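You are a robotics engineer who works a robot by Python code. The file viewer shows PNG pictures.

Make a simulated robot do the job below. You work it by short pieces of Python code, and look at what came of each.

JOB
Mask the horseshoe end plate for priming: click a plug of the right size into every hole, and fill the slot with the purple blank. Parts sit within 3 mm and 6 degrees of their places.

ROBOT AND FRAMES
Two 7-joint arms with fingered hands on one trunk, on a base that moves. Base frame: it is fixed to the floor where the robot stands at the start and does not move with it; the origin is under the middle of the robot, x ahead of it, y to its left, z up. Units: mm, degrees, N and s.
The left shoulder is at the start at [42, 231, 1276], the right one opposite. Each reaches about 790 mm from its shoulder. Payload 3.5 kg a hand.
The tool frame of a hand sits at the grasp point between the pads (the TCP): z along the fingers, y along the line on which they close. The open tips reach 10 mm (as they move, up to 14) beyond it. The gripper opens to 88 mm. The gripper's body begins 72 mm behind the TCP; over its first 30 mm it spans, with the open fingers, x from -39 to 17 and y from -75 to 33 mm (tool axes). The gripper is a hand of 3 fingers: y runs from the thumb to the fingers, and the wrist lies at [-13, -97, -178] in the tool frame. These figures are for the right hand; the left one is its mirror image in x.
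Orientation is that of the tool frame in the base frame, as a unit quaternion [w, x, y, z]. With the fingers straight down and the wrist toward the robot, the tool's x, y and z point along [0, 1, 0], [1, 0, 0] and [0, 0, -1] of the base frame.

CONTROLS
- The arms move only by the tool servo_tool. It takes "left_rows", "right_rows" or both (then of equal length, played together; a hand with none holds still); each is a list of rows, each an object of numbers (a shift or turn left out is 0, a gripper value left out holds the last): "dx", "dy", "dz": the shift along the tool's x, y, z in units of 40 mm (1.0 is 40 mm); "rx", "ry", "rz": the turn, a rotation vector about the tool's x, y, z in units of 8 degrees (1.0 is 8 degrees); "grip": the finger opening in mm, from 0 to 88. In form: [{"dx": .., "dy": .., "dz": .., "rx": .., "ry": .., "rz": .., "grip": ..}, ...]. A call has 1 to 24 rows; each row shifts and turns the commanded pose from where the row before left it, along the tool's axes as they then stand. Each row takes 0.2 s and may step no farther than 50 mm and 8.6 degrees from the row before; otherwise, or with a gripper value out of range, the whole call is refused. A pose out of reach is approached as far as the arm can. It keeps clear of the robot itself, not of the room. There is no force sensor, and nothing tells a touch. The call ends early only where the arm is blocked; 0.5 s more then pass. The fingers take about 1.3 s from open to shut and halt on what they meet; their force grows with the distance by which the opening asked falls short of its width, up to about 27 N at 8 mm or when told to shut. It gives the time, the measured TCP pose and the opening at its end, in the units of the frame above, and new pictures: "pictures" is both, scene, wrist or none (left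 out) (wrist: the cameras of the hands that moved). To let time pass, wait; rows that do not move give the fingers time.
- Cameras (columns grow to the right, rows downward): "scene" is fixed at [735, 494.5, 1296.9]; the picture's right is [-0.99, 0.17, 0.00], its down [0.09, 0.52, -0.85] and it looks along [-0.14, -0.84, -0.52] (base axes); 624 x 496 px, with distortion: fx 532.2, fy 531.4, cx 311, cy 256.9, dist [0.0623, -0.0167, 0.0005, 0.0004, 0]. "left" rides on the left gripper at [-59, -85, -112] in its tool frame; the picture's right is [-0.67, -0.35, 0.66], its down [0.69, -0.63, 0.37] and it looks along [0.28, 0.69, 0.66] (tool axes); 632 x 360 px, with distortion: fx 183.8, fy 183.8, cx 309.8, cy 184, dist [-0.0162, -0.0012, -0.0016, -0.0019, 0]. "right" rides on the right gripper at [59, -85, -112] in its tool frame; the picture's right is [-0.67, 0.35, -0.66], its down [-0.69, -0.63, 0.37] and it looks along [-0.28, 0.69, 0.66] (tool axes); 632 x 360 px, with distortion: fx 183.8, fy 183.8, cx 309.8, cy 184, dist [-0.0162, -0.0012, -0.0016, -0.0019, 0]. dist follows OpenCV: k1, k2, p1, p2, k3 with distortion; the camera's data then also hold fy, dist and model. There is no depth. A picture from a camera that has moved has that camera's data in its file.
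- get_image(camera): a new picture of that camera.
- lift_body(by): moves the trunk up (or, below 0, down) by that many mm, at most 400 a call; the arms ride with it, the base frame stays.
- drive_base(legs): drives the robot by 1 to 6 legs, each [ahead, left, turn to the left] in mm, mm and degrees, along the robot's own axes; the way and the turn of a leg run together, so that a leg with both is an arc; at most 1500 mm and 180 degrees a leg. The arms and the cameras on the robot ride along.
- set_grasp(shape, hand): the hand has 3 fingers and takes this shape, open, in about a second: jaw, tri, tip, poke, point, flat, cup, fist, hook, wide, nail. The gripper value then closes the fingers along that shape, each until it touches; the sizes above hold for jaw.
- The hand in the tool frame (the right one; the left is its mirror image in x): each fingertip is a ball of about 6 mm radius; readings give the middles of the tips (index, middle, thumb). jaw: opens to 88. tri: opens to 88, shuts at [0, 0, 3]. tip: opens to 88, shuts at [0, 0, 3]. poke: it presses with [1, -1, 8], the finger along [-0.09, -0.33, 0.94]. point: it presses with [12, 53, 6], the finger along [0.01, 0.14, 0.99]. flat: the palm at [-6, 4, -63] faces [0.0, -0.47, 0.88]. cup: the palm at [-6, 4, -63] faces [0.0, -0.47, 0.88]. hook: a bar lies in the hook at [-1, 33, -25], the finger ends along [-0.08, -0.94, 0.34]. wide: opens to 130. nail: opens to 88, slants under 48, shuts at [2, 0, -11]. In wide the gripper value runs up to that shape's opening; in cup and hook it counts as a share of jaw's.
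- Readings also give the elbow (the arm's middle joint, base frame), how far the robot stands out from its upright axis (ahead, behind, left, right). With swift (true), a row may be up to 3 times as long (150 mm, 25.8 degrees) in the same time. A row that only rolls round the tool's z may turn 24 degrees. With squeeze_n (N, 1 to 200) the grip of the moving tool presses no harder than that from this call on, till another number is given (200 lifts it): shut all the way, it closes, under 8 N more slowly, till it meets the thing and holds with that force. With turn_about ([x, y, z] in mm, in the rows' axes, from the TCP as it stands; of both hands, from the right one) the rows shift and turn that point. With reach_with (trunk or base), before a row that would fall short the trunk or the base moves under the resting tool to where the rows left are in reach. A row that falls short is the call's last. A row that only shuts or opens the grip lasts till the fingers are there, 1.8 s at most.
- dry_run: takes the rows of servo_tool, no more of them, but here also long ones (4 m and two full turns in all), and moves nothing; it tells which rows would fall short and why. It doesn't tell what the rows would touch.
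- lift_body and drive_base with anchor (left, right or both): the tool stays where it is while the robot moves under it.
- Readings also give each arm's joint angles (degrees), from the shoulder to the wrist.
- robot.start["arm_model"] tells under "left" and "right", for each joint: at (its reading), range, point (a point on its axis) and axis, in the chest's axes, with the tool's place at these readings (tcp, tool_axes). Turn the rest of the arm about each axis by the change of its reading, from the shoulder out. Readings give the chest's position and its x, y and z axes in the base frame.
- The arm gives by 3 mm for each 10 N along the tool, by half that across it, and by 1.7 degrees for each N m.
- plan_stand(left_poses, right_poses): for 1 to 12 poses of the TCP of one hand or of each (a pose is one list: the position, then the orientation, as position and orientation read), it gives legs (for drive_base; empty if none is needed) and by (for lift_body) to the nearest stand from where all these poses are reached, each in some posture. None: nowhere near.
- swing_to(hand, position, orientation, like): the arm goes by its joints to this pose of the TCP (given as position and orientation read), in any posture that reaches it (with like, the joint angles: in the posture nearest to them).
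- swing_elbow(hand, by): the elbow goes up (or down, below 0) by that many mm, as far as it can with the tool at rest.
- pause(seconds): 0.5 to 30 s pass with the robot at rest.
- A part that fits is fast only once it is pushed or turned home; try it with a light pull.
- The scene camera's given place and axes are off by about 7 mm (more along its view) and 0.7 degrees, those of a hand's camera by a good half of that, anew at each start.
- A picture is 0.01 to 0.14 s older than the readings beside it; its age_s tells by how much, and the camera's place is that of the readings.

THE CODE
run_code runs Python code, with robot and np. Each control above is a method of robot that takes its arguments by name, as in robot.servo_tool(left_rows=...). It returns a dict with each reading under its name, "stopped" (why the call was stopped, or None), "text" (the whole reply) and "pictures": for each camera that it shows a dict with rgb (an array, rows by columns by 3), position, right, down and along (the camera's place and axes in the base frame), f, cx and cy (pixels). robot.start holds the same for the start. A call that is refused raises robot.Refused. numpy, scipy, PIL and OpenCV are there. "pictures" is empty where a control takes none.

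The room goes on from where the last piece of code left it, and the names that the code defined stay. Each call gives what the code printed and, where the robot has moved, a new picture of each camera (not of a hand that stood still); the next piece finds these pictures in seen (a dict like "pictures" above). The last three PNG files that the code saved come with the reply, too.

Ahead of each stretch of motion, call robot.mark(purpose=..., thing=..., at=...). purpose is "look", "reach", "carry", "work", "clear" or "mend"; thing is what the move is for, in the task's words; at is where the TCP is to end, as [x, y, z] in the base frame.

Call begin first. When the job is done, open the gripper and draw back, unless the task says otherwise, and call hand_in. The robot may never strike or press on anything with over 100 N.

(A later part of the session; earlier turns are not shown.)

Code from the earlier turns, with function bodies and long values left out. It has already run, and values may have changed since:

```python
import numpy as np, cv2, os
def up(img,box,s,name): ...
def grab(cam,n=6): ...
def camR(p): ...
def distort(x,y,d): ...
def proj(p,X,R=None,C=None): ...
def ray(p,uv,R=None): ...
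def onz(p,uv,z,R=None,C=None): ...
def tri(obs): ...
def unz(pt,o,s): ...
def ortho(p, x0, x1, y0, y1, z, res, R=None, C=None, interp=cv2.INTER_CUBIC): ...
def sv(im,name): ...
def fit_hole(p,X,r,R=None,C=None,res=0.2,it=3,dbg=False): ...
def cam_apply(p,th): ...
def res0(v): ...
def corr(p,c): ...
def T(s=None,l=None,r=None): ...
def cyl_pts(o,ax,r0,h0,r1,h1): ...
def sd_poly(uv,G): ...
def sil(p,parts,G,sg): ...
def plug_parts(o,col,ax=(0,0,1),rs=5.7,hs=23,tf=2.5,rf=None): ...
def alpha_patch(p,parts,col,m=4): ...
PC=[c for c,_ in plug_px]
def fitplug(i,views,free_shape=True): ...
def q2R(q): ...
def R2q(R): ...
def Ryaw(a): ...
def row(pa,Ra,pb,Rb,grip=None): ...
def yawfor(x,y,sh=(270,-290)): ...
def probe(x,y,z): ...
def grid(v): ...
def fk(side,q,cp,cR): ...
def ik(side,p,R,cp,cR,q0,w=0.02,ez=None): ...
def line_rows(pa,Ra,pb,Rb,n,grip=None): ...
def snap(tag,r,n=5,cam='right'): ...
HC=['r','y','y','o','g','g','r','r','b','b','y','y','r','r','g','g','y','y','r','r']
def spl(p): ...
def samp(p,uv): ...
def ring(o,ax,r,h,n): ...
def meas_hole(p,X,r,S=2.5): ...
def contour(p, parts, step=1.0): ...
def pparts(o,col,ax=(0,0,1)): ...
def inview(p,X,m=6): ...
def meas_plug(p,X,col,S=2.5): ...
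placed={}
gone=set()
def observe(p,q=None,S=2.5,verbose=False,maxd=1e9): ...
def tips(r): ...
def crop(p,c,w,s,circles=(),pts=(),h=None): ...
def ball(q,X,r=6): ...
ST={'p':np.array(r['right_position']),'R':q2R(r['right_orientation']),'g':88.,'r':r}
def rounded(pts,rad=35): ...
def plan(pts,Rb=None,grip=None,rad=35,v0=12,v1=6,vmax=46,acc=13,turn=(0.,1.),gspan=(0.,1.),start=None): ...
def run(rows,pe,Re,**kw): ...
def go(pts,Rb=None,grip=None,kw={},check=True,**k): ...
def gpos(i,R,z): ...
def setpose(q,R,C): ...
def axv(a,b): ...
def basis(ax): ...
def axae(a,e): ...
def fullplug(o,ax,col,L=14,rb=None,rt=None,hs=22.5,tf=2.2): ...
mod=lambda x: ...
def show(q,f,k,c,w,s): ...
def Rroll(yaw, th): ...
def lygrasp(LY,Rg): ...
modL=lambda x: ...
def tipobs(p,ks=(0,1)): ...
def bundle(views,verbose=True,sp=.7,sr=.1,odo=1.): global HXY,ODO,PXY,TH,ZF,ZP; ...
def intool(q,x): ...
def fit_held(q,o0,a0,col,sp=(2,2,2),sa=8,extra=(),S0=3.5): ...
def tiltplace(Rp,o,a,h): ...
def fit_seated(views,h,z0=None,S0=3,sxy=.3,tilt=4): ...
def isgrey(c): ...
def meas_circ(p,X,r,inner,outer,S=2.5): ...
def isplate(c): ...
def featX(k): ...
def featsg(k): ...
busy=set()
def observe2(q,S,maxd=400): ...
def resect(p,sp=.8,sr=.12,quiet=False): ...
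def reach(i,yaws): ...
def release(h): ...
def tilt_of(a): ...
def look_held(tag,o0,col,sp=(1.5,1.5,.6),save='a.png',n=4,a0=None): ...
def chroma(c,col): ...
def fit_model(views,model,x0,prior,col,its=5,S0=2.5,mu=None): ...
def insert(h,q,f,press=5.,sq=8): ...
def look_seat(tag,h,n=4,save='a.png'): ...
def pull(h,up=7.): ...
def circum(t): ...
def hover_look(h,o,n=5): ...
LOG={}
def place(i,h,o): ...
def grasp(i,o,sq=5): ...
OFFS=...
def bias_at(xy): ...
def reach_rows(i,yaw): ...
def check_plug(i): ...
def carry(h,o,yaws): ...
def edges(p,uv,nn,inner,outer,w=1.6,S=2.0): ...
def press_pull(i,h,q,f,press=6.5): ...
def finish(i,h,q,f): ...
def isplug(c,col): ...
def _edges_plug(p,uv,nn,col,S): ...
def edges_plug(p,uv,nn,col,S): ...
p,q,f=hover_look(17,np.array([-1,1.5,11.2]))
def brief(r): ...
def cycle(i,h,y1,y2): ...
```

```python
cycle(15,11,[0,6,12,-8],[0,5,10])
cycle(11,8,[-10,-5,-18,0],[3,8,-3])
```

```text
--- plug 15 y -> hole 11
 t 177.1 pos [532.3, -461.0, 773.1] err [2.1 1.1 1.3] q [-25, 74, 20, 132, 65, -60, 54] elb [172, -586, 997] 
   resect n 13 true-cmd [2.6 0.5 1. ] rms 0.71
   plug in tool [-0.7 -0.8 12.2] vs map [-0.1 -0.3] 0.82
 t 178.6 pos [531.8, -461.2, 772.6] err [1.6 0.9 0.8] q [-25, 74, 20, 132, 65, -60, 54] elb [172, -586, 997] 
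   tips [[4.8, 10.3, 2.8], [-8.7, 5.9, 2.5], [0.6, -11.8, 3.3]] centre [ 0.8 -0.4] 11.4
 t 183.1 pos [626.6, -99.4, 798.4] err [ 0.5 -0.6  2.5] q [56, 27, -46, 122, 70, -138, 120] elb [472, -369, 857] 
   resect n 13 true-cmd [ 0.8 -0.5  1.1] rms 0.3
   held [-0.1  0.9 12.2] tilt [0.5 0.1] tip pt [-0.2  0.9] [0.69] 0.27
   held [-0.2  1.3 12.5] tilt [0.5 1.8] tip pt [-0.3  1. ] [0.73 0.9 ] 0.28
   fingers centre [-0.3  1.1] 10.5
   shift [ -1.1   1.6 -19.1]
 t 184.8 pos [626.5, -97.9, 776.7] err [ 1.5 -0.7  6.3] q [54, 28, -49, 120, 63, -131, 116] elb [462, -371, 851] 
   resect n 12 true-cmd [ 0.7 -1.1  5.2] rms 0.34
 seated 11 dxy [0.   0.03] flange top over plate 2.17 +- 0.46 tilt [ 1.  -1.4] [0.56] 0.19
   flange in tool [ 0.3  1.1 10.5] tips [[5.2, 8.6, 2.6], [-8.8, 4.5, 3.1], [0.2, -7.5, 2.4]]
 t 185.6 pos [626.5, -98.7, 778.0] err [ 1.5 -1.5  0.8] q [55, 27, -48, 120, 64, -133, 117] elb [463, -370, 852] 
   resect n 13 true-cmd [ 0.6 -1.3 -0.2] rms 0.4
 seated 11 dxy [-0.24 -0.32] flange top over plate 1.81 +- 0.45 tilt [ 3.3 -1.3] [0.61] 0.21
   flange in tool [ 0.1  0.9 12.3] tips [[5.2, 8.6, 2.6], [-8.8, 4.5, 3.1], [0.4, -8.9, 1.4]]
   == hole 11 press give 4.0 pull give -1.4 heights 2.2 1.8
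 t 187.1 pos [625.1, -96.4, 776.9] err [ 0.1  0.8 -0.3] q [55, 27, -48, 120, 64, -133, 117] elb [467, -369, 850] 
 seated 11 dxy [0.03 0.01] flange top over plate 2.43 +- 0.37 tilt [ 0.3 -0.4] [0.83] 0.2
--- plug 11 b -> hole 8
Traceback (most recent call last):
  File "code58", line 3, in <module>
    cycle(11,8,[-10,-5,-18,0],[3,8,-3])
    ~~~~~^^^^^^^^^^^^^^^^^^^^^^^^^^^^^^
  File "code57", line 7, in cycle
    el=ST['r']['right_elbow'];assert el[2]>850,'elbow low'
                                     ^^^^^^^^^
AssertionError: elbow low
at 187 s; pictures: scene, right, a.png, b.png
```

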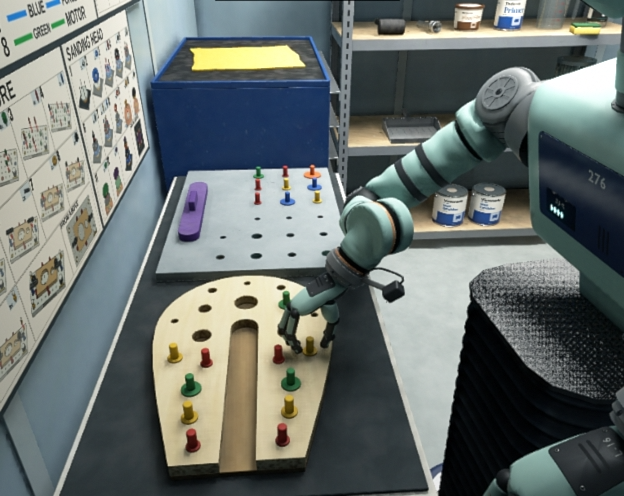

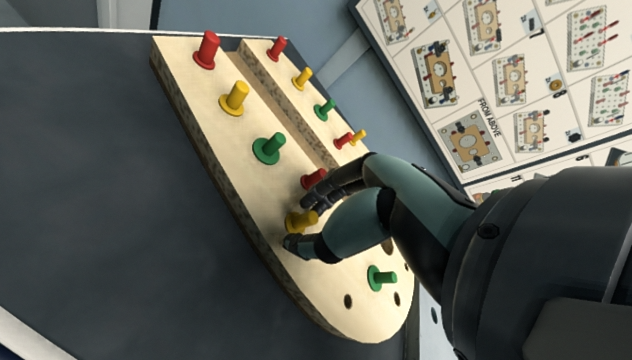

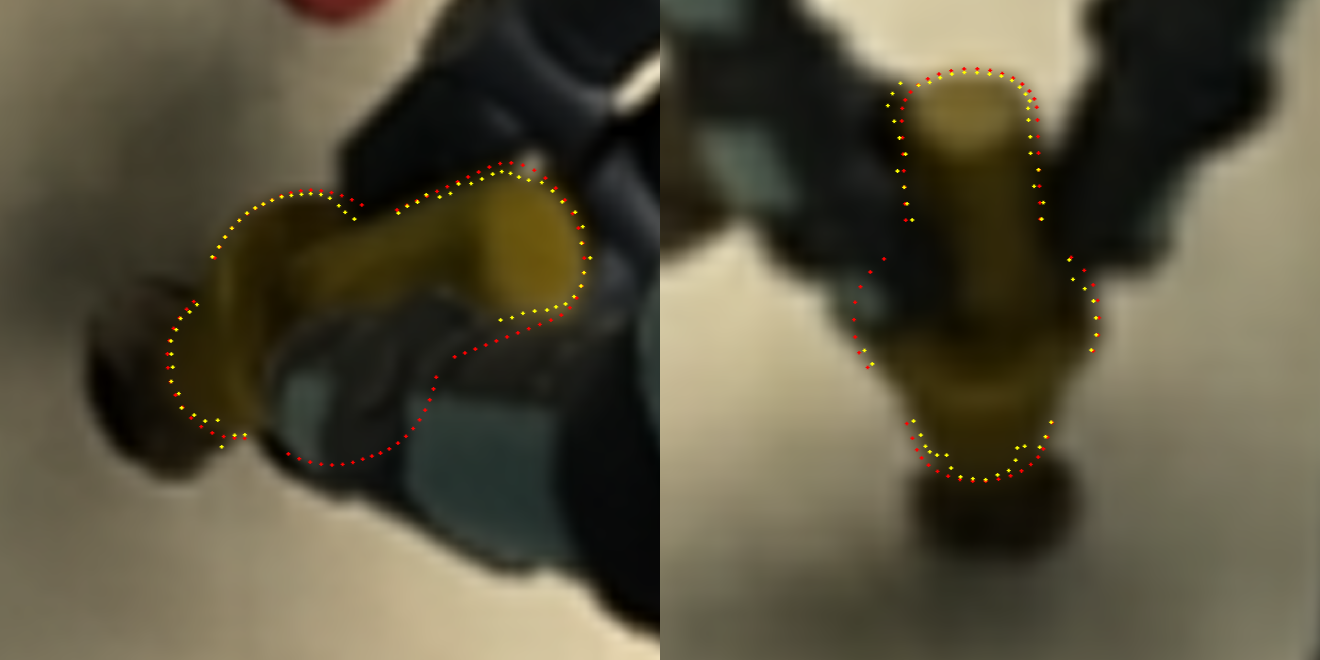

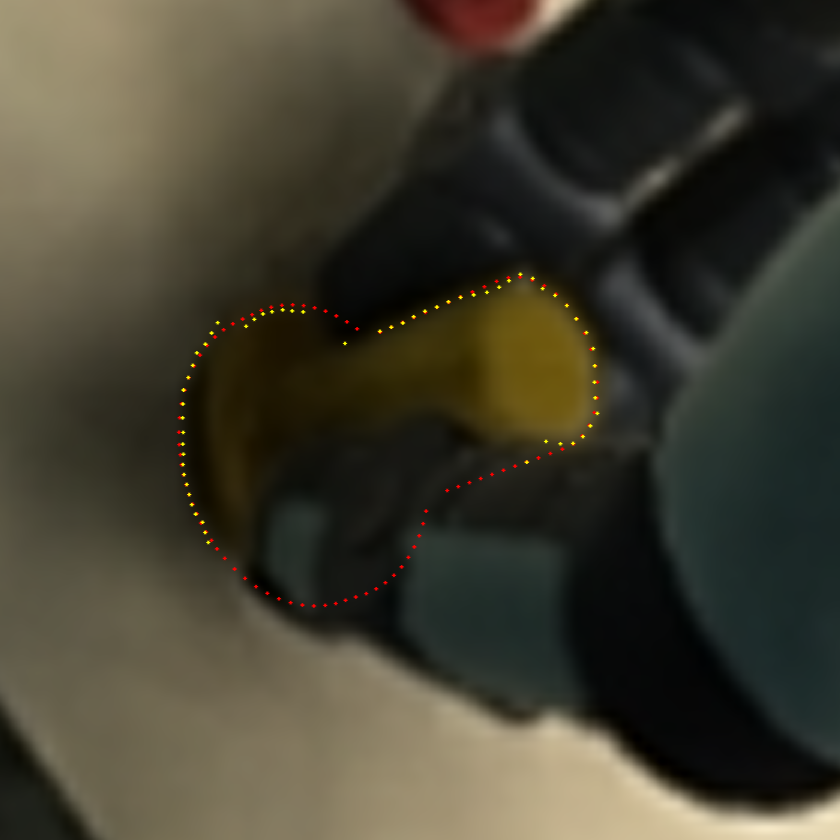

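```python
def cycle(i,h,y1,y2):
    print('--- plug',i,PC[i],'-> hole',h);assert PC[i]==HC[h] and i not in gone and h not in placed
    el=ST['r']['right_elbow'];assert el[2]>830,'elbow low'
    p,q,o=reach(i,y1);o=grasp(i,o);carry(h,o,y2);p,q,f=hover_look(h,o);finish(i,h,q,f)
cycle(11,8,[-10,-5,-18,0],[3,8,-3])
cycle(18,9,[-15,-8,-22,0],[0,5,-5])
```

```text
--- plug 11 b -> hole 8
 t 191.5 pos [584.8, -627.2, 774.0] err [2.6 1.3 2.1] q [-1, 55, 32, 100, 81, -82, 24] elb [214, -554, 890] 
   resect n 11 true-cmd [2.8 1.8 0.8] rms 1.09
   plug in tool [-1.5  0.  12.2] vs map [0.  0.3] 0.67
 t 192.8 pos [584.9, -627.2, 774.0] err [2.7 1.3 2.1] q [-1, 55, 32, 100, 81, -82, 24] elb [214, -554, 890] 
   tips [[5.4, 6.2, 3.6], [-9.1, 7.7, 2.4], [-0.2, -11.1, 2.9]] centre [-2.6 -0.8] 10.6
 t 197.1 pos [785.1, -163.6, 794.2] err [ 0.1  0.4 -1.2] q [62, 30, -34, 91, 58, -102, 76] elb [496, -381, 892] 
   resect n 7 true-cmd [ 0.3  0.6 -0.9] rms 0.47
   held [-3.4 -0.  12.6] tilt [-2.1  1.2] tip pt [-3.1 -0.2] [0.65] 0.16
   held [-3.5  0.1 12.8] tilt [-2.   1.1] tip pt [-3.2 -0. ] [0.65 0.76] 0.2
   fingers centre [-3.1  0.4] 9.5
   shift [  0.2   1.8 -16.3]
 t 198.6 pos [784.9, -161.9, 776.4] err [-0.4  0.3  3.7] q [61, 30, -35, 89, 55, -98, 74] elb [492, -377, 887] 
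   resect n 6 true-cmd [0.5 1.3 3.7] rms 0.42
 seated 8 dxy [0.05 0.02] flange top over plate 2.69 +- 0.45 tilt [-0.6 -1.6] [0.65] 0.14
   flange in tool [-4.  -0.3 10.8] tips [[5.1, 5.4, 3.1], [-9.1, 7.7, 2.4], [0.4, -9.1, 2.4]]
 t 199.2 pos [787.1, -160.8, 777.4] err [ 1.8  1.4 -2.6] q [61, 30, -35, 89, 55, -99, 75] elb [492, -377, 887] 
   resect n 7 true-cmd [ 1.   1.4 -2.2] rms 0.59
 seated 8 dxy [0.1  0.02] flange top over plate 2.49 +- 0.43 tilt [ 0.4 -1.3] [0.67] 0.14
   flange in tool [-4.  -0.7 12.5] tips [[4.2, 5.1, 2.7], [-9.1, 7.7, 2.4], [0.4, -9.1, 2.4]]
   == hole 8 press give 4.5 pull give -1.3 heights 2.7 2.5
 t 200.6 pos [786.4, -161.9, 779.8] err [ 1.1  0.3 -0.2] q [61, 30, -35, 89, 55, -99, 75] elb [492, -376, 888] 
 seated 8 dxy [0.17 0.08] flange top over plate 2.73 +- 0.36 tilt [-0.6  0.6] [0.65] 0.12
--- plug 18 b -> hole 9
 t 205.4 pos [506.1, -700.9, 771.5] err [ 1.5 -0.3  0. ] q [-13, 53, 44, 95, 88, -78, 12] elb [158, -550, 903] 
   resect n 9 true-cmd [ 2.2  0.4 -0.2] rms 1.36
   plug in tool [ 0.4  0.1 10.8] vs map [0.1 0.4] 0.75
   trim [ 1.3 -0.2 -0.6]
 t 207.0 pos [506.1, -699.5, 772.4] err [ 1.3 -0.3  0.3] q [-13, 53, 44, 95, 87, -78, 12] elb [158, -550, 903] 
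   tips [[5.0, 8.7, 2.7], [-9.3, 6.7, 2.9], [1.1, -11.2, 1.9]] centre [-1.  -0.5] 11.0
 t 211.8 pos [655.7, -151.9, 796.2] err [ 2.2 -1.3  1.1] q [56, 38, -44, 121, 68, -123, 109] elb [467, -421, 880] 
   resect n 16 true-cmd [ 1.5 -1.2 -0.3] rms 0.52
   held [-1.3  0.4 11.6] tilt [-0.6  2. ] tip pt [-1.2  0.1] [0.7] 0.17
   held [-1.4  0.5 11.8] tilt [-0.7  2.3] tip pt [-1.3  0.2] [0.71 0.72] 0.18
   fingers centre [-1.1  0.1] 10.5
   shift [ -0.9   2.  -17.6]
 t 213.5 pos [654.5, -149.1, 776.0] err [ 1.9 -0.6  5. ] q [54, 38, -46, 120, 62, -119, 107] elb [461, -421, 875] 
   resect n 14 true-cmd [ 1.2 -1.3  4.6] rms 0.6
 seated 9 dxy [-0.07 -0.24] flange top over plate 2.72 +- 0.42 tilt [0.7 0.9] [0.7] 0.17
   flange in tool [-1.5  0.3 10.1] tips [[5.0, 7.5, 2.5], [-9.3, 6.7, 2.9], [0.6, -9.3, 2.1]]
 t 214.2 pos [654.4, -148.4, 777.5] err [ 1.8  0.1 -1.2] q [54, 38, -46, 120, 64, -120, 108] elb [464, -422, 874] 
   resect n 14 true-cmd [ 1.6 -0.8 -1.8] rms 0.49
 seated 9 dxy [ 0.06 -0.08] flange top over plate 2.41 +- 0.44 tilt [ 0.7 -1.6] [0.67] 0.14
   flange in tool [-1.7  0.1 11.7] tips [[5.0, 7.5, 2.5], [-9.3, 6.7, 2.9], [0.6, -9.3, 2.1]]
   == hole 9 press give 4.9 pull give -1.5 heights 2.7 2.4
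 t 215.5 pos [654.9, -146.9, 779.2] err [2.3 1.6 0.5] q [54, 37, -46, 120, 64, -121, 108] elb [462, -420, 876] 
 seated 9 dxy [ 0.05 -0.04] flange top over plate 2.6 +- 0.35 tilt [-0.9  0.5] [0.66] 0.13
at 216 s; pictures: scene, right, a.png, b.png
```

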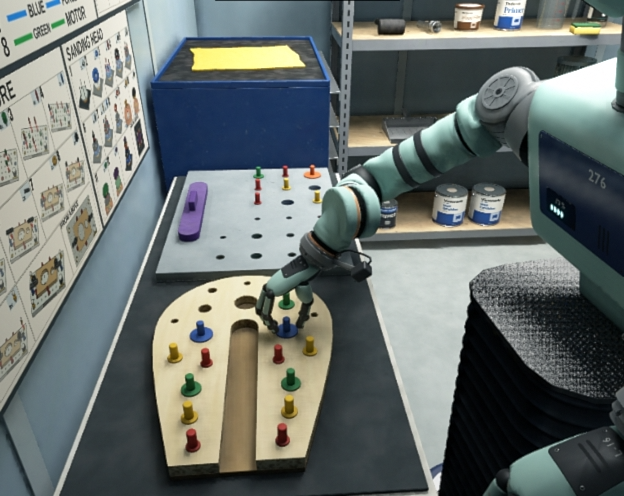

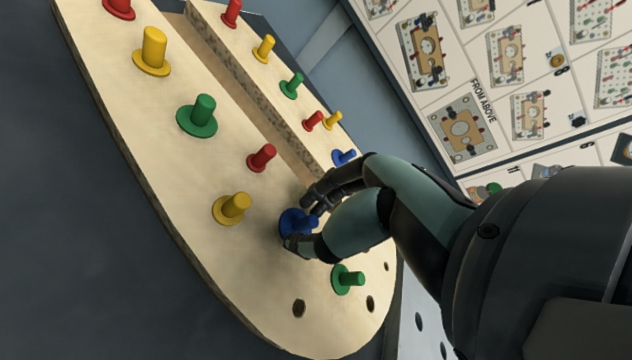

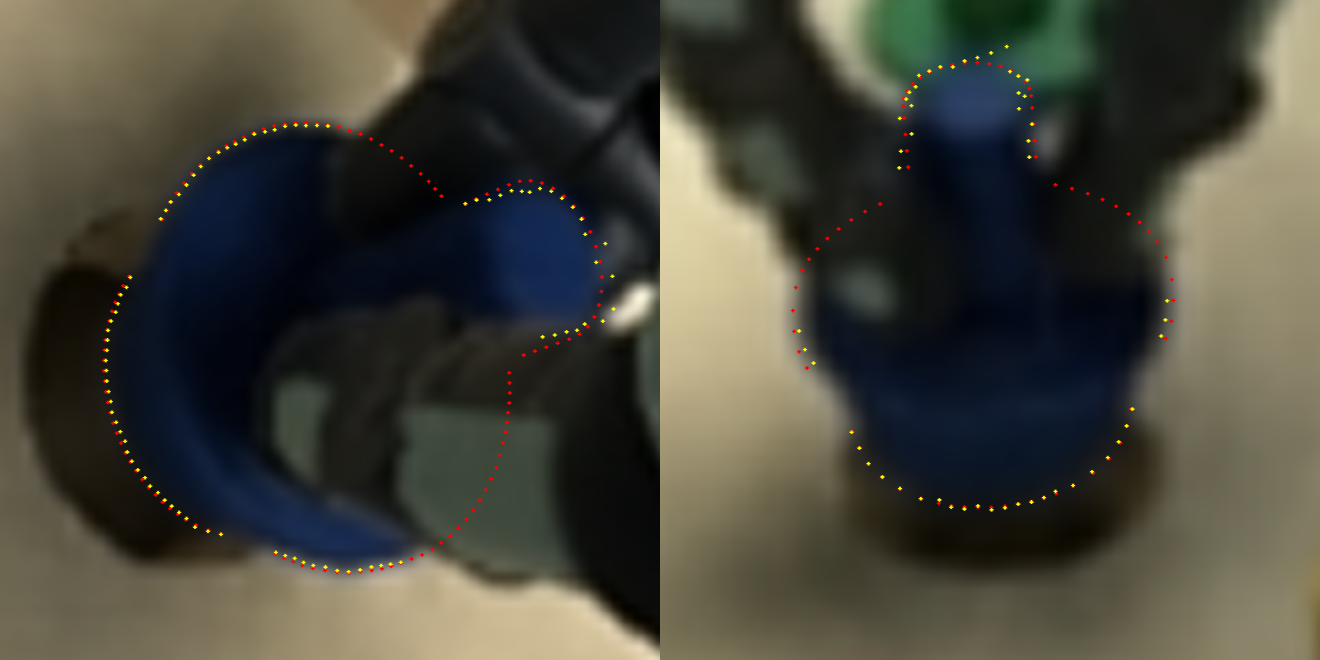

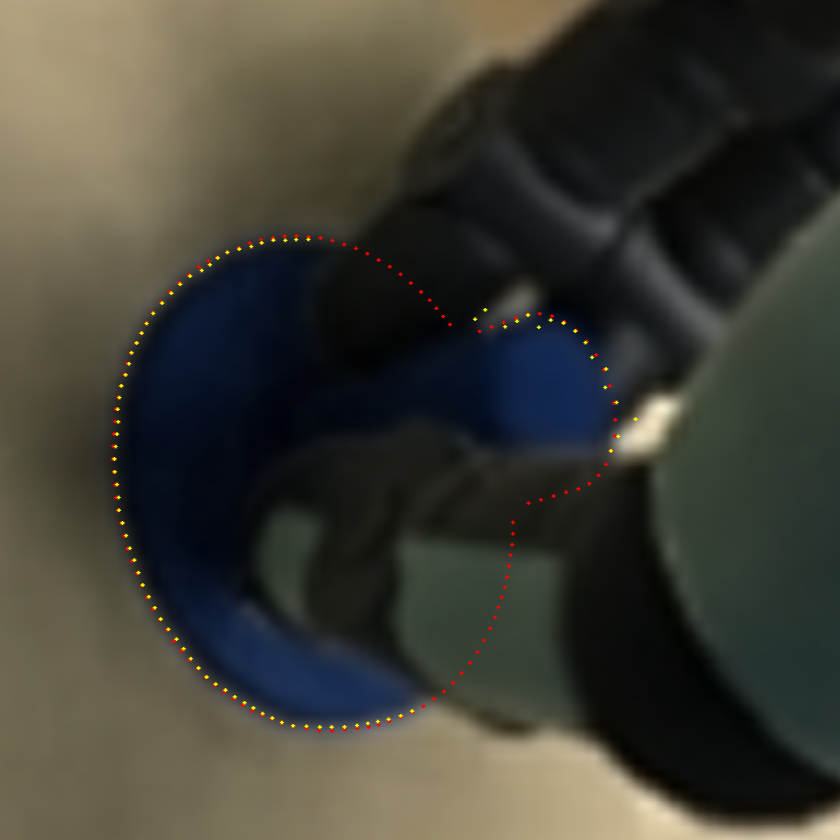

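```python
cycle(5,6,[-10,-18,-5],[0,5,-5])
cycle(6,7,[-18,-25,-10],[0,6,-6,12])
```

```text
--- plug 5 r -> hole 6
 t 219.7 pos [654.9, -637.0, 771.9] err [ 3.1 -1.1  0.3] q [10, 70, 11, 85, 84, -66, 24] elb [274, -579, 948] 
   resect n 6 true-cmd [ 3.7 -0.3  0.2] rms 0.59
   plug in tool [ 0.3 -1.3 11.3] vs map [-0. -0.] 0.82
   trim [ 1.2 -1.6 -0.1]
 t 221.3 pos [653.6, -634.5, 771.7] err [ 3.1 -0.  -0. ] q [9, 70, 11, 86, 83, -66, 24] elb [274, -580, 945] 
   tips [[4.8, 8.8, 2.6], [-9.7, 8.0, 3.3], [1.3, -8.6, 3.5]] centre [-2.   1.1] 10.3
 t 225.4 pos [829.4, -207.2, 794.7] err [ 2.8  1.2 -0.4] q [66, 35, -36, 81, 59, -92, 70] elb [506, -395, 917] 
   resect n 6 true-cmd [1.7 1.4 0.4] rms 0.86
   held [-2.3  0.9 11.5] tilt [0.7 2.3] tip pt [-2.4  0.5] [0.67] 0.19
   held [-2.3  0.8 11.3] tilt [0.8 2. ] tip pt [-2.4  0.5] [0.66 0.8 ] 0.22
   fingers centre [-1.9  0.6] 10.7
   shift [ -0.7  -0.  -18.8]
 t 227.1 pos [828.1, -208.4, 776.9] err [2.2 0.1 7. ] q [64, 34, -36, 79, 56, -88, 69] elb [500, -390, 912] 
   resect n 5 true-cmd [1.7 1.6 5.4] rms 0.34
 seated 6 dxy [-0.11 -0.18] flange top over plate 2.58 +- 0.44 tilt [0.5 0.3] [0.51] 0.22
   flange in tool [-2.7  0.2  9.8] tips [[5.2, 8.3, 3.2], [-10.0, 7.0, 3.1], [0.6, -8.9, 1.1]]
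 t 228.0 pos [827.8, -207.5, 776.8] err [ 1.9  1.  -0.9] q [65, 34, -36, 80, 56, -89, 69] elb [503, -394, 912] 
   resect n 5 true-cmd [ 1.7  1.2 -1. ] rms 0.78
 seated 6 dxy [-0.06 -0.16] flange top over plate 2.43 +- 0.42 tilt [0.9 0. ] [0.53] 0.19
   flange in tool [-2.3  0.4 11.3] tips [[5.2, 8.3, 3.2], [-9.6, 6.4, 4.4], [0.6, -8.9, 1.1]]
   == hole 6 press give 5.0 pull give -1.4 heights 2.6 2.4
 t 229.3 pos [828.0, -207.2, 778.9] err [2.1 1.3 1.2] q [65, 34, -36, 80, 56, -89, 69] elb [503, -391, 911] 
 seated 6 dxy [0.2  0.17] flange top over plate 2.54 +- 0.39 tilt [-0.6  0. ] [0.8] 0.15
--- plug 6 r -> hole 7
 t 233.0 pos [646.5, -716.2, 771.9] err [ 3.3 -1.2  0.3] q [13, 72, 10, 69, 88, -62, 16] elb [285, -583, 958] 
   resect n 7 true-cmd [ 3.1 -1.2 -1.2] rms 1.24
   plug in tool [ 0.8 -0.8  9.9] vs map [-0.1  0.2] 0.92
   trim [ 1.7 -1.1 -1.5]
 t 235.6 pos [644.4, -712.5, 773.4] err [1.7 0.5 0.3] q [12, 72, 10, 71, 88, -62, 17] elb [282, -583, 964] 
   tips [[4.9, 10.0, 2.9], [-10.4, 8.4, 2.5], [0.2, -8.6, 2.8]] centre [-2.   1.8] 10.7
 t 240.1 pos [602.9, -182.4, 796.6] err [1.7 2.  1.3] q [53, 48, -47, 135, 71, -125, 118] elb [447, -468, 902] 
   resect n 13 true-cmd [1.5 0.5 0.6] rms 0.31
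   held [-1.9  0.9 11.6] tilt [1.7 0.5] tip pt [-2.1  0.8] [0.61] 0.18
   held [-1.9  0.9 11.5] tilt [1.9 0.4] tip pt [-2.2  0.8] [0.62 0.89] 0.26
   fingers centre [-2.1  1.2] 10.1
   shift [ -0.3   0.  -18.9]
 t 241.6 pos [603.0, -184.5, 775.7] err [ 2.1 -0.1  5.7] q [50, 48, -49, 133, 64, -120, 114] elb [434, -469, 891] 
   resect n 11 true-cmd [1.  0.2 5.2] rms 0.34
 seated 7 dxy [-0.05 -0.1 ] flange top over plate 2.71 +- 0.45 tilt [-0.4  0.4] [0.48] 0.21
   flange in tool [-1.9  1.2  9.5] tips [[3.9, 9.2, 2.9], [-9.1, 7.7, 3.1], [0.3, -7.9, 1.8]]
 t 242.3 pos [601.7, -184.7, 776.1] err [ 0.8 -0.3 -1.2] q [50, 48, -48, 134, 66, -121, 115] elb [436, -474, 888] 
   resect n 11 true-cmd [ 0.8 -0.1 -1. ] rms 0.24
 seated 7 dxy [-0.1  -0.17] flange top over plate 2.29 +- 0.44 tilt [1.7 0.7] [0.53] 0.24
   flange in tool [-1.8  1.4 11.2] tips [[3.9, 9.2, 2.9], [-9.1, 7.7, 3.1], [1.5, -7.4, 2.0]]
   == hole 7 press give 4.6 pull give -1.6 heights 2.7 2.3
 t 243.7 pos [602.5, -184.1, 777.9] err [1.6 0.3 0.6] q [50, 48, -48, 134, 66, -121, 115] elb [436, -474, 888] 
 seated 7 dxy [0.22 0.16] flange top over plate 2.77 +- 0.38 tilt [-0.4  0.3] [0.93] 0.17
at 244 s; pictures: scene, right, a.png, b.png
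```

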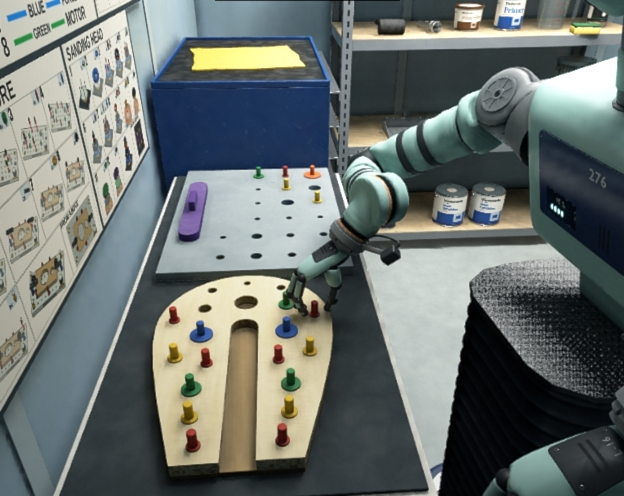

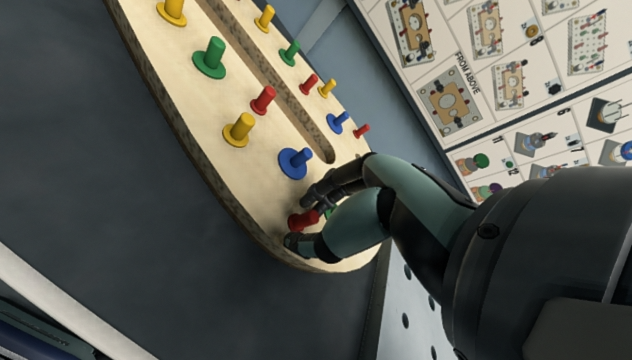

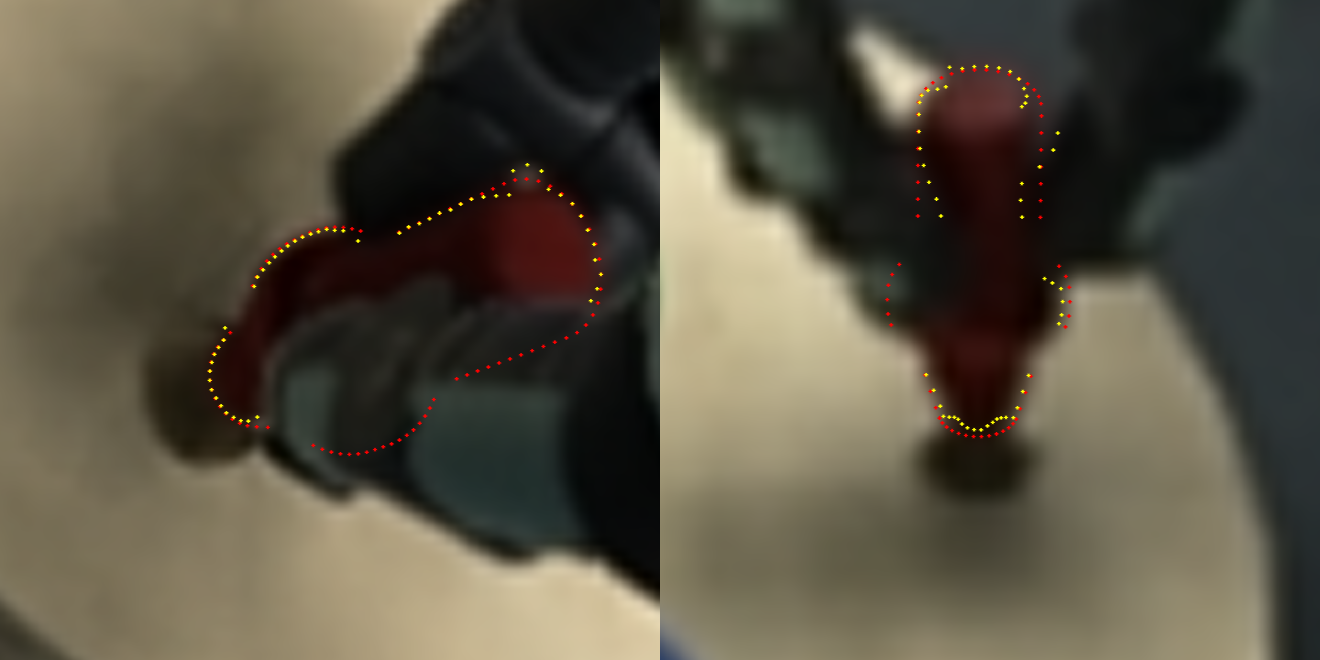

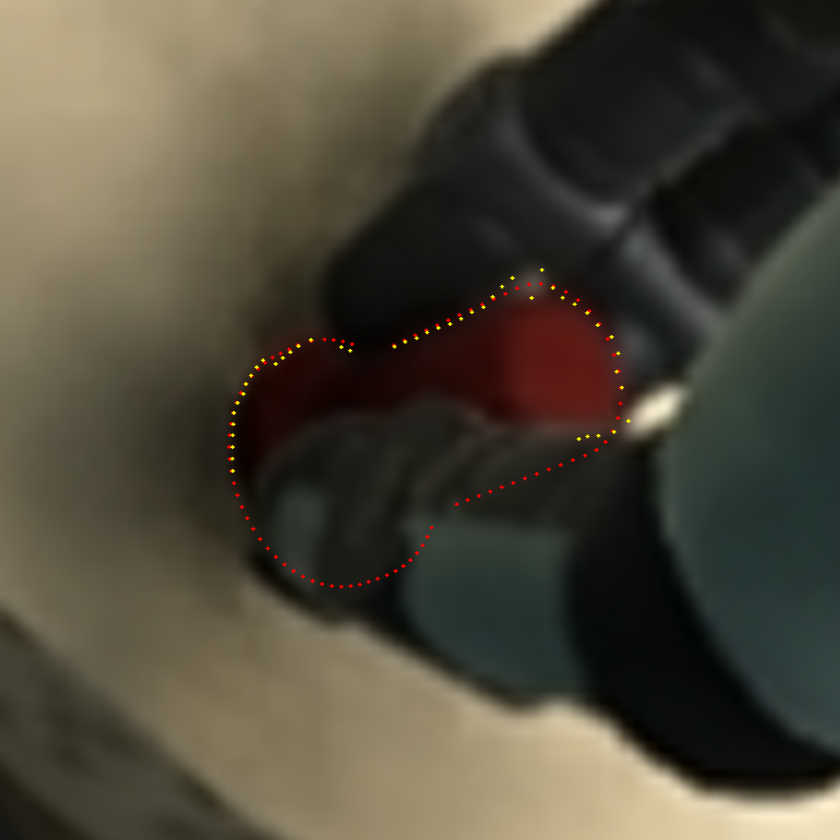

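```python
cycle(7,4,[-28,-35,-20],[-3,3,-8])
ZG=11.8
cycle(19,3,[-22,-15,-30],[-3,3,-8])
ZG=11.4
```

```text
--- plug 7 g -> hole 4
 t 248.2 pos [635.5, -792.6, 772.0] err [ 1.4  0.3 -0.4] q [23, 75, 2, 49, 92, -59, 10] elb [319, -582, 975] 
   resect n 4 true-cmd [ 2.6  1.3 -0.3] rms 1.95
   plug in tool [-2.3  1.5 11.6] vs map [ 0.3 -0.2] 0.72
   trim [-1.4  1.2  0.2]
 t 250.0 pos [638.2, -793.9, 771.9] err [ 3.7  0.8 -0.3] q [24, 75, 2, 48, 92, -59, 9] elb [318, -578, 974] 
   tips [[5.1, 5.7, 3.4], [-10.3, 6.5, 4.0], [-0.5, -10.0, 2.4]] centre [-2.9 -0.3] 10.0
 t 254.8 pos [780.8, -233.7, 796.2] err [ 1.6 -0.5  0.9] q [61, 44, -39, 96, 63, -97, 82] elb [480, -442, 922] 
   resect n 8 true-cmd [0.7 0.1 0.5] rms 0.53
   held [-3.3 -0.8 11.5] tilt [-2.3  0. ] tip pt [-2.9 -0.8] [0.52] 0.19
   held [-3.4 -0.6 11.6] tilt [-2.6  0.3] tip pt [-3.  -0.7] [0.53 0.73] 0.23
   fingers centre [-3.5 -0.9] 9.7
   shift [  1.1   1.3 -18.7]
 t 256.5 pos [781.7, -230.2, 776.3] err [1.4 1.6 6.2] q [60, 43, -40, 94, 59, -93, 80] elb [480, -442, 915] 
   resect n 7 true-cmd [1.1 0.6 5.6] rms 0.55
 seated 4 dxy [0.06 0.03] flange top over plate 2.71 +- 0.51 tilt [-0.8 -1.8] [0.51] 0.14
   flange in tool [-3.4 -1.1 10.1] tips [[4.7, 4.1, 3.0], [-10.7, 5.6, 2.8], [0.9, -10.5, 2.3]]
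 t 257.2 pos [780.6, -231.7, 776.5] err [ 0.3  0.1 -1.4] q [60, 43, -39, 95, 60, -94, 81] elb [479, -440, 912] 
   resect n 7 true-cmd [ 1.2  0.7 -1.3] rms 0.52
 seated 4 dxy [ 0.01 -0.01] flange top over plate 2.71 +- 0.52 tilt [-0.4 -1.4] [0.56] 0.17
   flange in tool [-3.6 -1.1 11.1] tips [[4.7, 4.1, 3.0], [-10.7, 5.6, 2.8], [0.1, -9.8, 2.0]]
   == hole 4 press give 5.1 pull give -1.8 heights 2.7 2.7
 t 258.6 pos [781.1, -231.0, 778.1] err [0.8 0.8 0.2] q [60, 43, -39, 95, 60, -94, 81] elb [478, -441, 912] 
 seated 4 dxy [0.11 0.07] flange top over plate 2.5 +- 0.36 tilt [-0.5  0. ] [0.69] 0.12
--- plug 19 o -> hole 3
 t 263.3 pos [497.1, -779.3, 772.9] err [ 1.6 -0.4  0.4] q [-20, 69, 35, 75, 98, -59, 4] elb [172, -581, 977] 
   resect n 7 true-cmd [2.  0.5 0.8] rms 1.25
   plug in tool [-0.8  0.6 12.8] vs map [-0.1 -0.1] 0.7
 t 264.8 pos [497.5, -779.4, 773.0] err [ 2.  -0.5  0.5] q [-20, 69, 35, 75, 98, -59, 4] elb [172, -581, 977] 
   tips [[5.5, 7.9, 4.0], [-9.7, 7.0, 3.5], [-0.1, -11.9, 2.4]] centre [-1.6 -0.8] 11.2
 t 269.8 pos [712.4, -238.7, 795.8] err [ 1.9  0.5 -0.9] q [56, 53, -42, 114, 66, -102, 94] elb [455, -483, 927] 
   resect n 14 true-cmd [ 1.3  0.5 -2. ] rms 0.61
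   held [-2.4 -0.3 12.7] tilt [0.2 2.9] tip pt [-2.5 -0.8] [0.74] 0.19
   held [-2.4 -0.4 12.7] tilt [0.4 2.9] tip pt [-2.4 -0.8] [0.74 0.84] 0.18
   fingers centre [-2.4 -0.1] 10.4
   shift [  0.2   0.7 -16.5]
 t 271.5 pos [712.5, -239.0, 776.2] err [ 1.8 -0.5  2.6] q [54, 52, -43, 112, 62, -99, 93] elb [448, -481, 920] 
   resect n 13 true-cmd [0.8 0.7 2.5] rms 0.58
 seated 3 dxy [-0.01 -0.04] flange top over plate 2.43 +- 0.35 tilt [ 0.7 -1.5] [0.75] 0.11
   flange in tool [-2.6 -0.4 10.8] tips [[4.9, 5.7, 2.7], [-9.9, 7.9, 3.1], [0.5, -8.4, 2.2]]
 t 272.4 pos [712.0, -237.8, 778.4] err [ 1.3  0.7 -2.5] q [55, 52, -42, 113, 63, -100, 94] elb [451, -482, 921] 
   resect n 13 true-cmd [ 0.7  0.9 -2.7] rms 0.55
 seated 3 dxy [-0.01 -0.01] flange top over plate 2.51 +- 0.36 tilt [ 0.4 -1.2] [0.74] 0.11
   flange in tool [-2.8 -0.2 12.8] tips [[4.8, 7.2, 2.6], [-9.4, 7.8, 4.1], [0.4, -10.5, 3.1]]
   == hole 3 press give 4.5 pull give -0.7 heights 2.4 2.5
Traceback (most recent call last):
  File "code61", line 4, in <module>
    cycle(19,3,[-22,-15,-30],[-3,3,-8])
    ~~~~~^^^^^^^^^^^^^^^^^^^^^^^^^^^^^^
  File "code59", line 5, in cycle
    p,q,o=reach(i,y1);o=grasp(i,o);carry(h,o,y2);p,q,f=hover_look(h,o);finish(i,h,q,f)
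                                                                       ~~~~~~^^^^^^^^^
  File "code53", line 15, in finish
    press_pull(i,h,q,f)
    ~~~~~~~~~~^^^^^^^^^
  File "code53", line 13, in press_pull
    assert g2<-.8 and (h2 is None or h2<3.7),'pull test doubtful'
           ^^^^^^^^^^^^^^^^^^^^^^^^^^^^^^^^^
AssertionError: pull test doubtful
at 272 s; pictures: scene, right, a.png, b.png
```

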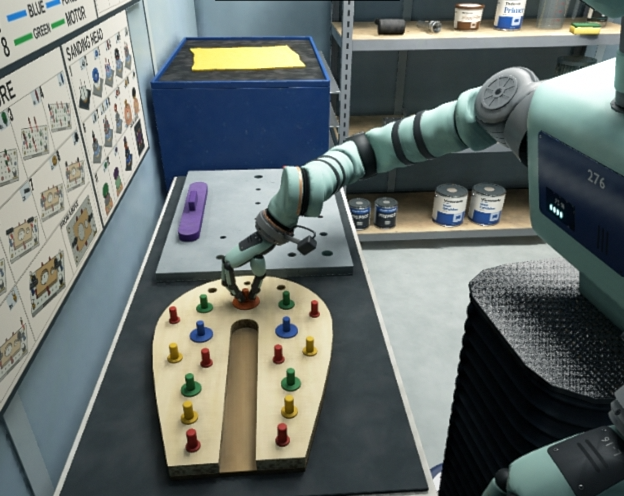

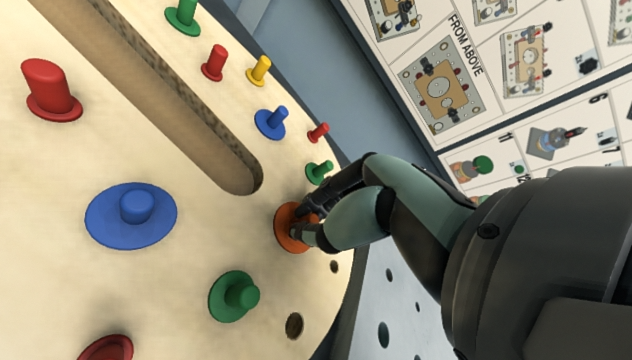

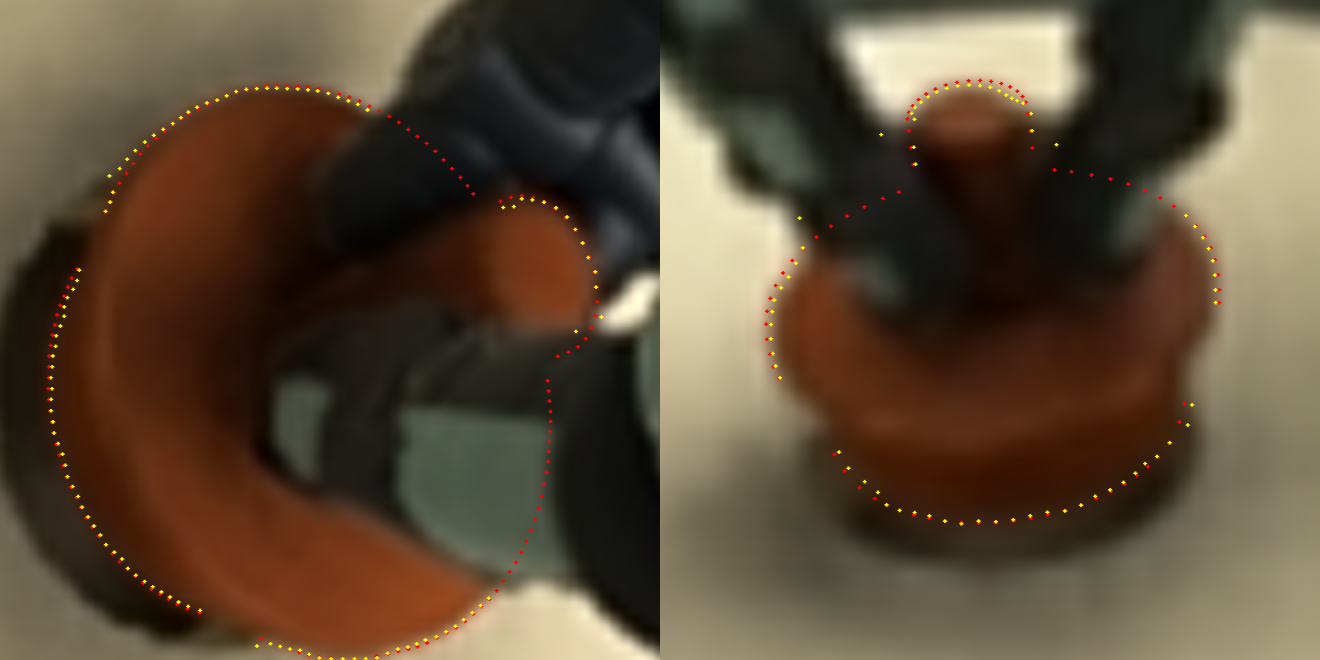

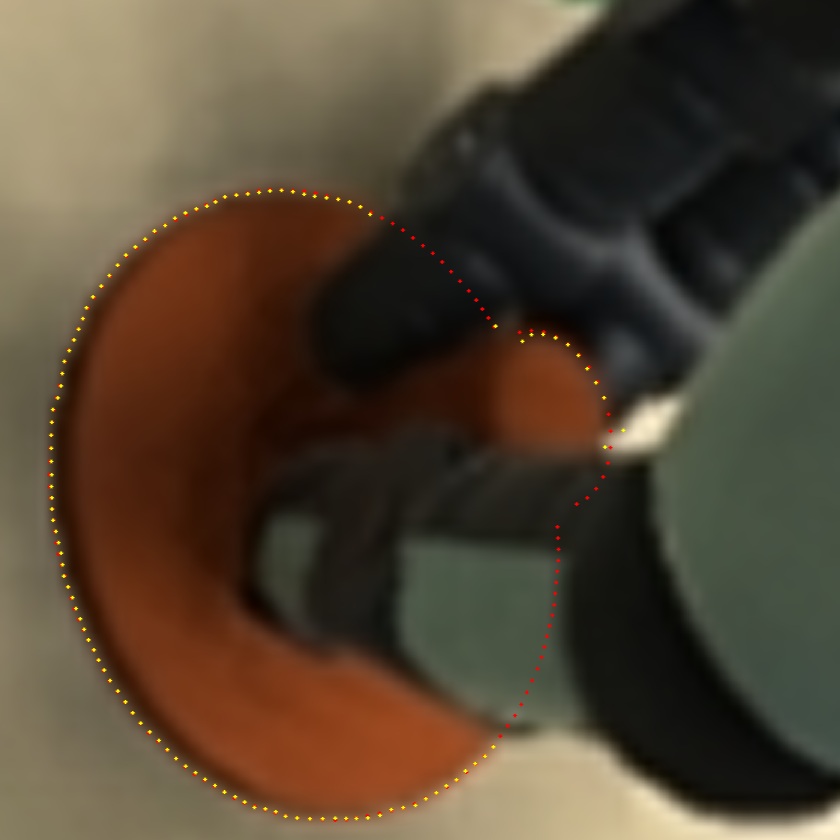

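```python
ZG=11.4
r=go([ST['p']+[0,0,1.2]],check=False)
p,q,f=look_seat('u3b',3,save=None);zpull=q['off'][2]
assert f['h']<3.2
placed[3]=19;busy.clear()
p,q,f=release(3);print('offset under pull',round(zpull,1),'after release',round(q['off'][2],1))
```

```text
t 272.8 pos [711.8, -238.2, 778.6] err [ 1.1  0.3 -3.5] q [55, 52, -42, 113, 63, -100, 94] elb [451, -482, 921] 
   resect n 13 true-cmd [ 0.5  0.5 -3.8] rms 0.58
 seated 3 dxy [0.02 0.01] flange top over plate 2.53 +- 0.36 tilt [ 0.7 -1.4] [0.74] 0.11
   flange in tool [-2.4 -0.  13. ] tips [[5.9, 5.7, 2.4], [-8.6, 7.1, 3.7], [1.3, -9.0, 1.7]]
 t 274.4 pos [712.9, -238.2, 781.1] err [ 2.2  0.3 -1. ] q [55, 52, -42, 113, 64, -100, 93] elb [449, -480, 922] 
 seated 3 dxy [0.1  0.02] flange top over plate 2.74 +- 0.36 tilt [-0.1  0.1] [0.78] 0.15
offset under pull -3.8 after release -0.8
at 274 s; pictures: scene, right
```

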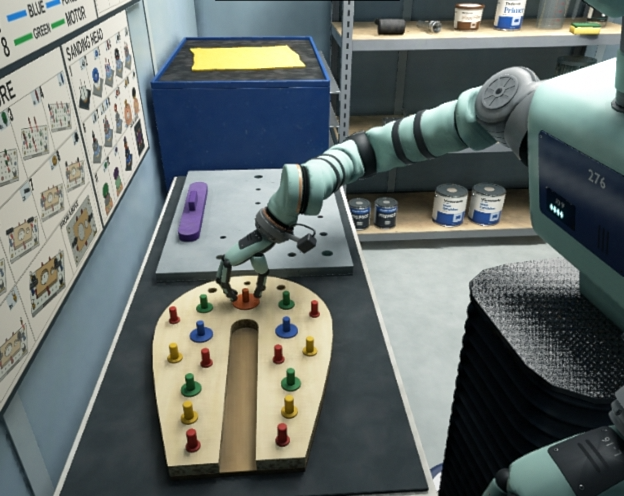

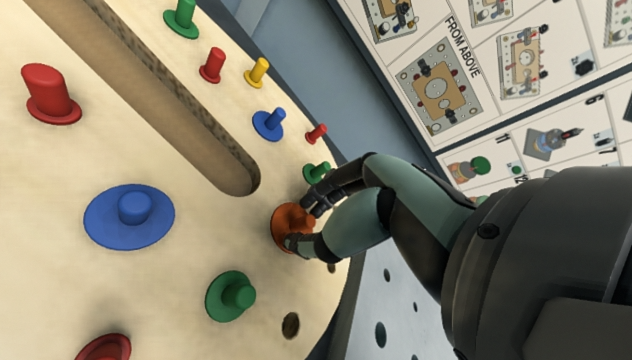

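```python
def press_pull(i,h,q,f,press=6.8):
    assert f is not None and f['frac'][0]>.28 and np.abs(tilt_of(f['a'])).max()<8
    OFFS.append((ST['p'][:2].tolist(),q['off'].tolist()))
    z0=q['off'][2];N=insert(h,q,f,press=press+max(0,-z0)*.5);z0=z0*.6
    p,q,f=look_seat('p%d'%h,h,save=None);g1=q['off'][2]-z0;h1=f['h'] if f else None
    assert h1 is None or h1<4.0,'not down'
    up_=float(np.clip(g1,3,7)+3.2)
    r=go([ST['p']+[0,0,up_]],v0=up_/2+.01,v1=up_/2+.01,vmax=6,check=False)
    p,q,f=look_seat('u%d'%h,h,save='b.png');g2=q['off'][2]-z0;h2=f['h'] if f else None
    print('   == hole',h,'press give',round(g1,1),'pull give',round(g2,1),'heights',h1 and round(h1,1),h2 and round(h2,1))
    LOG[h]=(g1,g2,h1,h2)
    assert g2<-.8 and (h2 is None or h2<3.7),'pull test doubtful'
cycle(17,1,[-10,-4,-18],[-5,0,-10])
cycle(12,2,[-16,-10,-24],[-3,3,-10])
```

```text
--- plug 17 y -> hole 1
 t 278.6 pos [514.0, -620.0, 772.3] err [ 1.4 -0.2  0.5] q [-36, 71, 34, 110, 83, -50, 26] elb [133, -581, 1012] 
   resect n 10 true-cmd [ 1.8  0.5 -0.8] rms 0.88
   plug in tool [-1.3  0.7 10.4] vs map [-0.4 -0.9] 0.81
 t 279.9 pos [514.0, -620.0, 772.2] err [ 1.4 -0.2  0.4] q [-36, 71, 34, 110, 83, -50, 26] elb [133, -581, 1012] 
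   tips [[5.7, 6.4, 3.9], [-10.0, 8.7, 2.8], [0.0, -8.4, 3.4]] centre [-3.1  1.3] 10.2
 t 284.4 pos [766.1, -285.5, 793.8] err [ 1.2 -0.9 -0.8] q [56, 51, -35, 101, 64, -94, 80] elb [457, -484, 926] 
   resect n 9 true-cmd [ 1.5 -0.6 -1.4] rms 0.76
   held [-3.5  0.  10.3] tilt [-0.3  0. ] tip pt [-3.5  0. ] [0.48] 0.22
   held [-3.6  0.  10.2] tilt [-0.5  0.2] tip pt [-3.5  0. ] [0.48 0.82] 0.31
   fingers centre [-2.8  0.7] 10.3
   shift [  0.4   2.3 -17.5]
 t 286.1 pos [767.6, -283.4, 775.5] err [ 2.3 -1.1  5.9] q [54, 50, -36, 99, 61, -91, 79] elb [452, -476, 916] 
   resect n 8 true-cmd [ 2.  -0.2  4.8] rms 0.5
 seated 1 dxy [-0.03 -0.05] flange top over plate 2.61 +- 0.5 tilt [-0.6  0. ] [0.32] 0.23
   flange in tool [-3.9 -0.5  9. ] tips [[5.6, 4.7, 1.5], [-9.4, 8.1, 2.5], [0.2, -8.5, 1.8]]
 t 286.9 pos [767.6, -284.7, 775.9] err [ 2.3 -2.4 -2.6] q [55, 50, -36, 100, 62, -92, 80] elb [453, -477, 914] 
   resect n 8 true-cmd [ 1.7 -0.5 -2.9] rms 0.7
 seated 1 dxy [-0.11 -0.09] flange top over plate 2.28 +- 0.5 tilt [ 0.1 -1.1] [0.39] 0.25
   flange in tool [-3.7 -0.2 10.4] tips [[4.7, 5.5, 3.0], [-9.4, 8.1, 2.5], [0.2, -9.2, 1.8]]
   == hole 1 press give 5.7 pull give -2.1 heights 2.6 2.3
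 t 288.2 pos [767.1, -281.9, 778.0] err [ 1.8  0.4 -0.5] q [55, 50, -36, 100, 62, -92, 80] elb [451, -477, 914] 
 seated 1 dxy [0.24 0.2 ] flange top over plate 2.08 +- 0.37 tilt [ 0.5 -1.5] [0.76] 0.14
--- plug 12 y -> hole 2
 t 292.1 pos [574.4, -705.5, 771.5] err [ 0.7  0.2 -0.5] q [-13, 77, 21, 84, 93, -53, 16] elb [211, -593, 996] 
   resect n 8 true-cmd [ 2.9  1.  -2. ] rms 1.32
   plug in tool [-2.5  0.5  9.5] vs map [ 0.  -1.1] 0.83
   trim [-1.6  0.2 -1.9]
 t 293.9 pos [574.6, -707.3, 771.4] err [ 1.1 -0.  -2.5] q [-13, 77, 21, 84, 94, -53, 16] elb [210, -590, 996] 
   tips [[5.0, 10.1, 1.6], [-9.6, 9.1, 2.8], [0.4, -8.2, 3.4]] centre [-1.8  2.1] 10.5
 t 297.9 pos [647.4, -272.5, 793.9] err [ 2.3 -0.1 -1.8] q [47, 63, -38, 129, 67, -102, 99] elb [406, -528, 940] 
   resect n 17 true-cmd [ 1.4  0.2 -2.3] rms 0.46
   held [-1.5  2.  11.5] tilt [ 2.  -0.3] tip pt [-1.8  2.1] [0.65] 0.25
   held [-1.6  2.2 11.7] tilt [1.8 0.2] tip pt [-1.9  2.2] [0.66 0.92] 0.3
   fingers centre [-2.   2.1] 10.6
   shift [ -1.3   0.2 -16.3]
 t 299.4 pos [645.7, -271.5, 775.5] err [1.9 0.7 4. ] q [44, 62, -39, 128, 62, -100, 98] elb [398, -526, 928] 
   resect n 15 true-cmd [1.6 0.3 3.7] rms 0.49
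 seated 2 dxy [-0.03 -0.03] flange top over plate 2.66 +- 0.47 tilt [-0.7 -0.4] [0.48] 0.24
   flange in tool [-2.   1.8  9.7] tips [[5.1, 8.8, 3.4], [-10.7, 8.3, 2.8], [-0.2, -8.4, 1.9]]
 t 300.2 pos [645.7, -271.8, 778.4] err [ 1.9  0.4 -1.4] q [45, 62, -39, 128, 64, -100, 98] elb [401, -529, 929] 
   resect n 15 true-cmd [ 1.7  0.1 -2.6] rms 0.48
 seated 2 dxy [0.12 0.12] flange top over plate 2.55 +- 0.46 tilt [-0.4 -0.8] [0.55] 0.2
   flange in tool [-1.6  1.9 11.8] tips [[5.0, 10.9, 4.3], [-8.8, 7.3, 3.9], [0.2, -8.6, 3.4]]
   == hole 2 press give 5.1 pull give -1.2 heights 2.7 2.6
 t 301.5 pos [644.8, -272.7, 778.6] err [ 1.  -0.5 -1.2] q [45, 62, -39, 128, 64, -100, 98] elb [402, -531, 931] 
 seated 2 dxy [0.04 0.  ] flange top over plate 2.39 +- 0.37 tilt [0.2 0.1] [0.84] 0.16
at 302 s; pictures: scene, right, a.png, b.png
```

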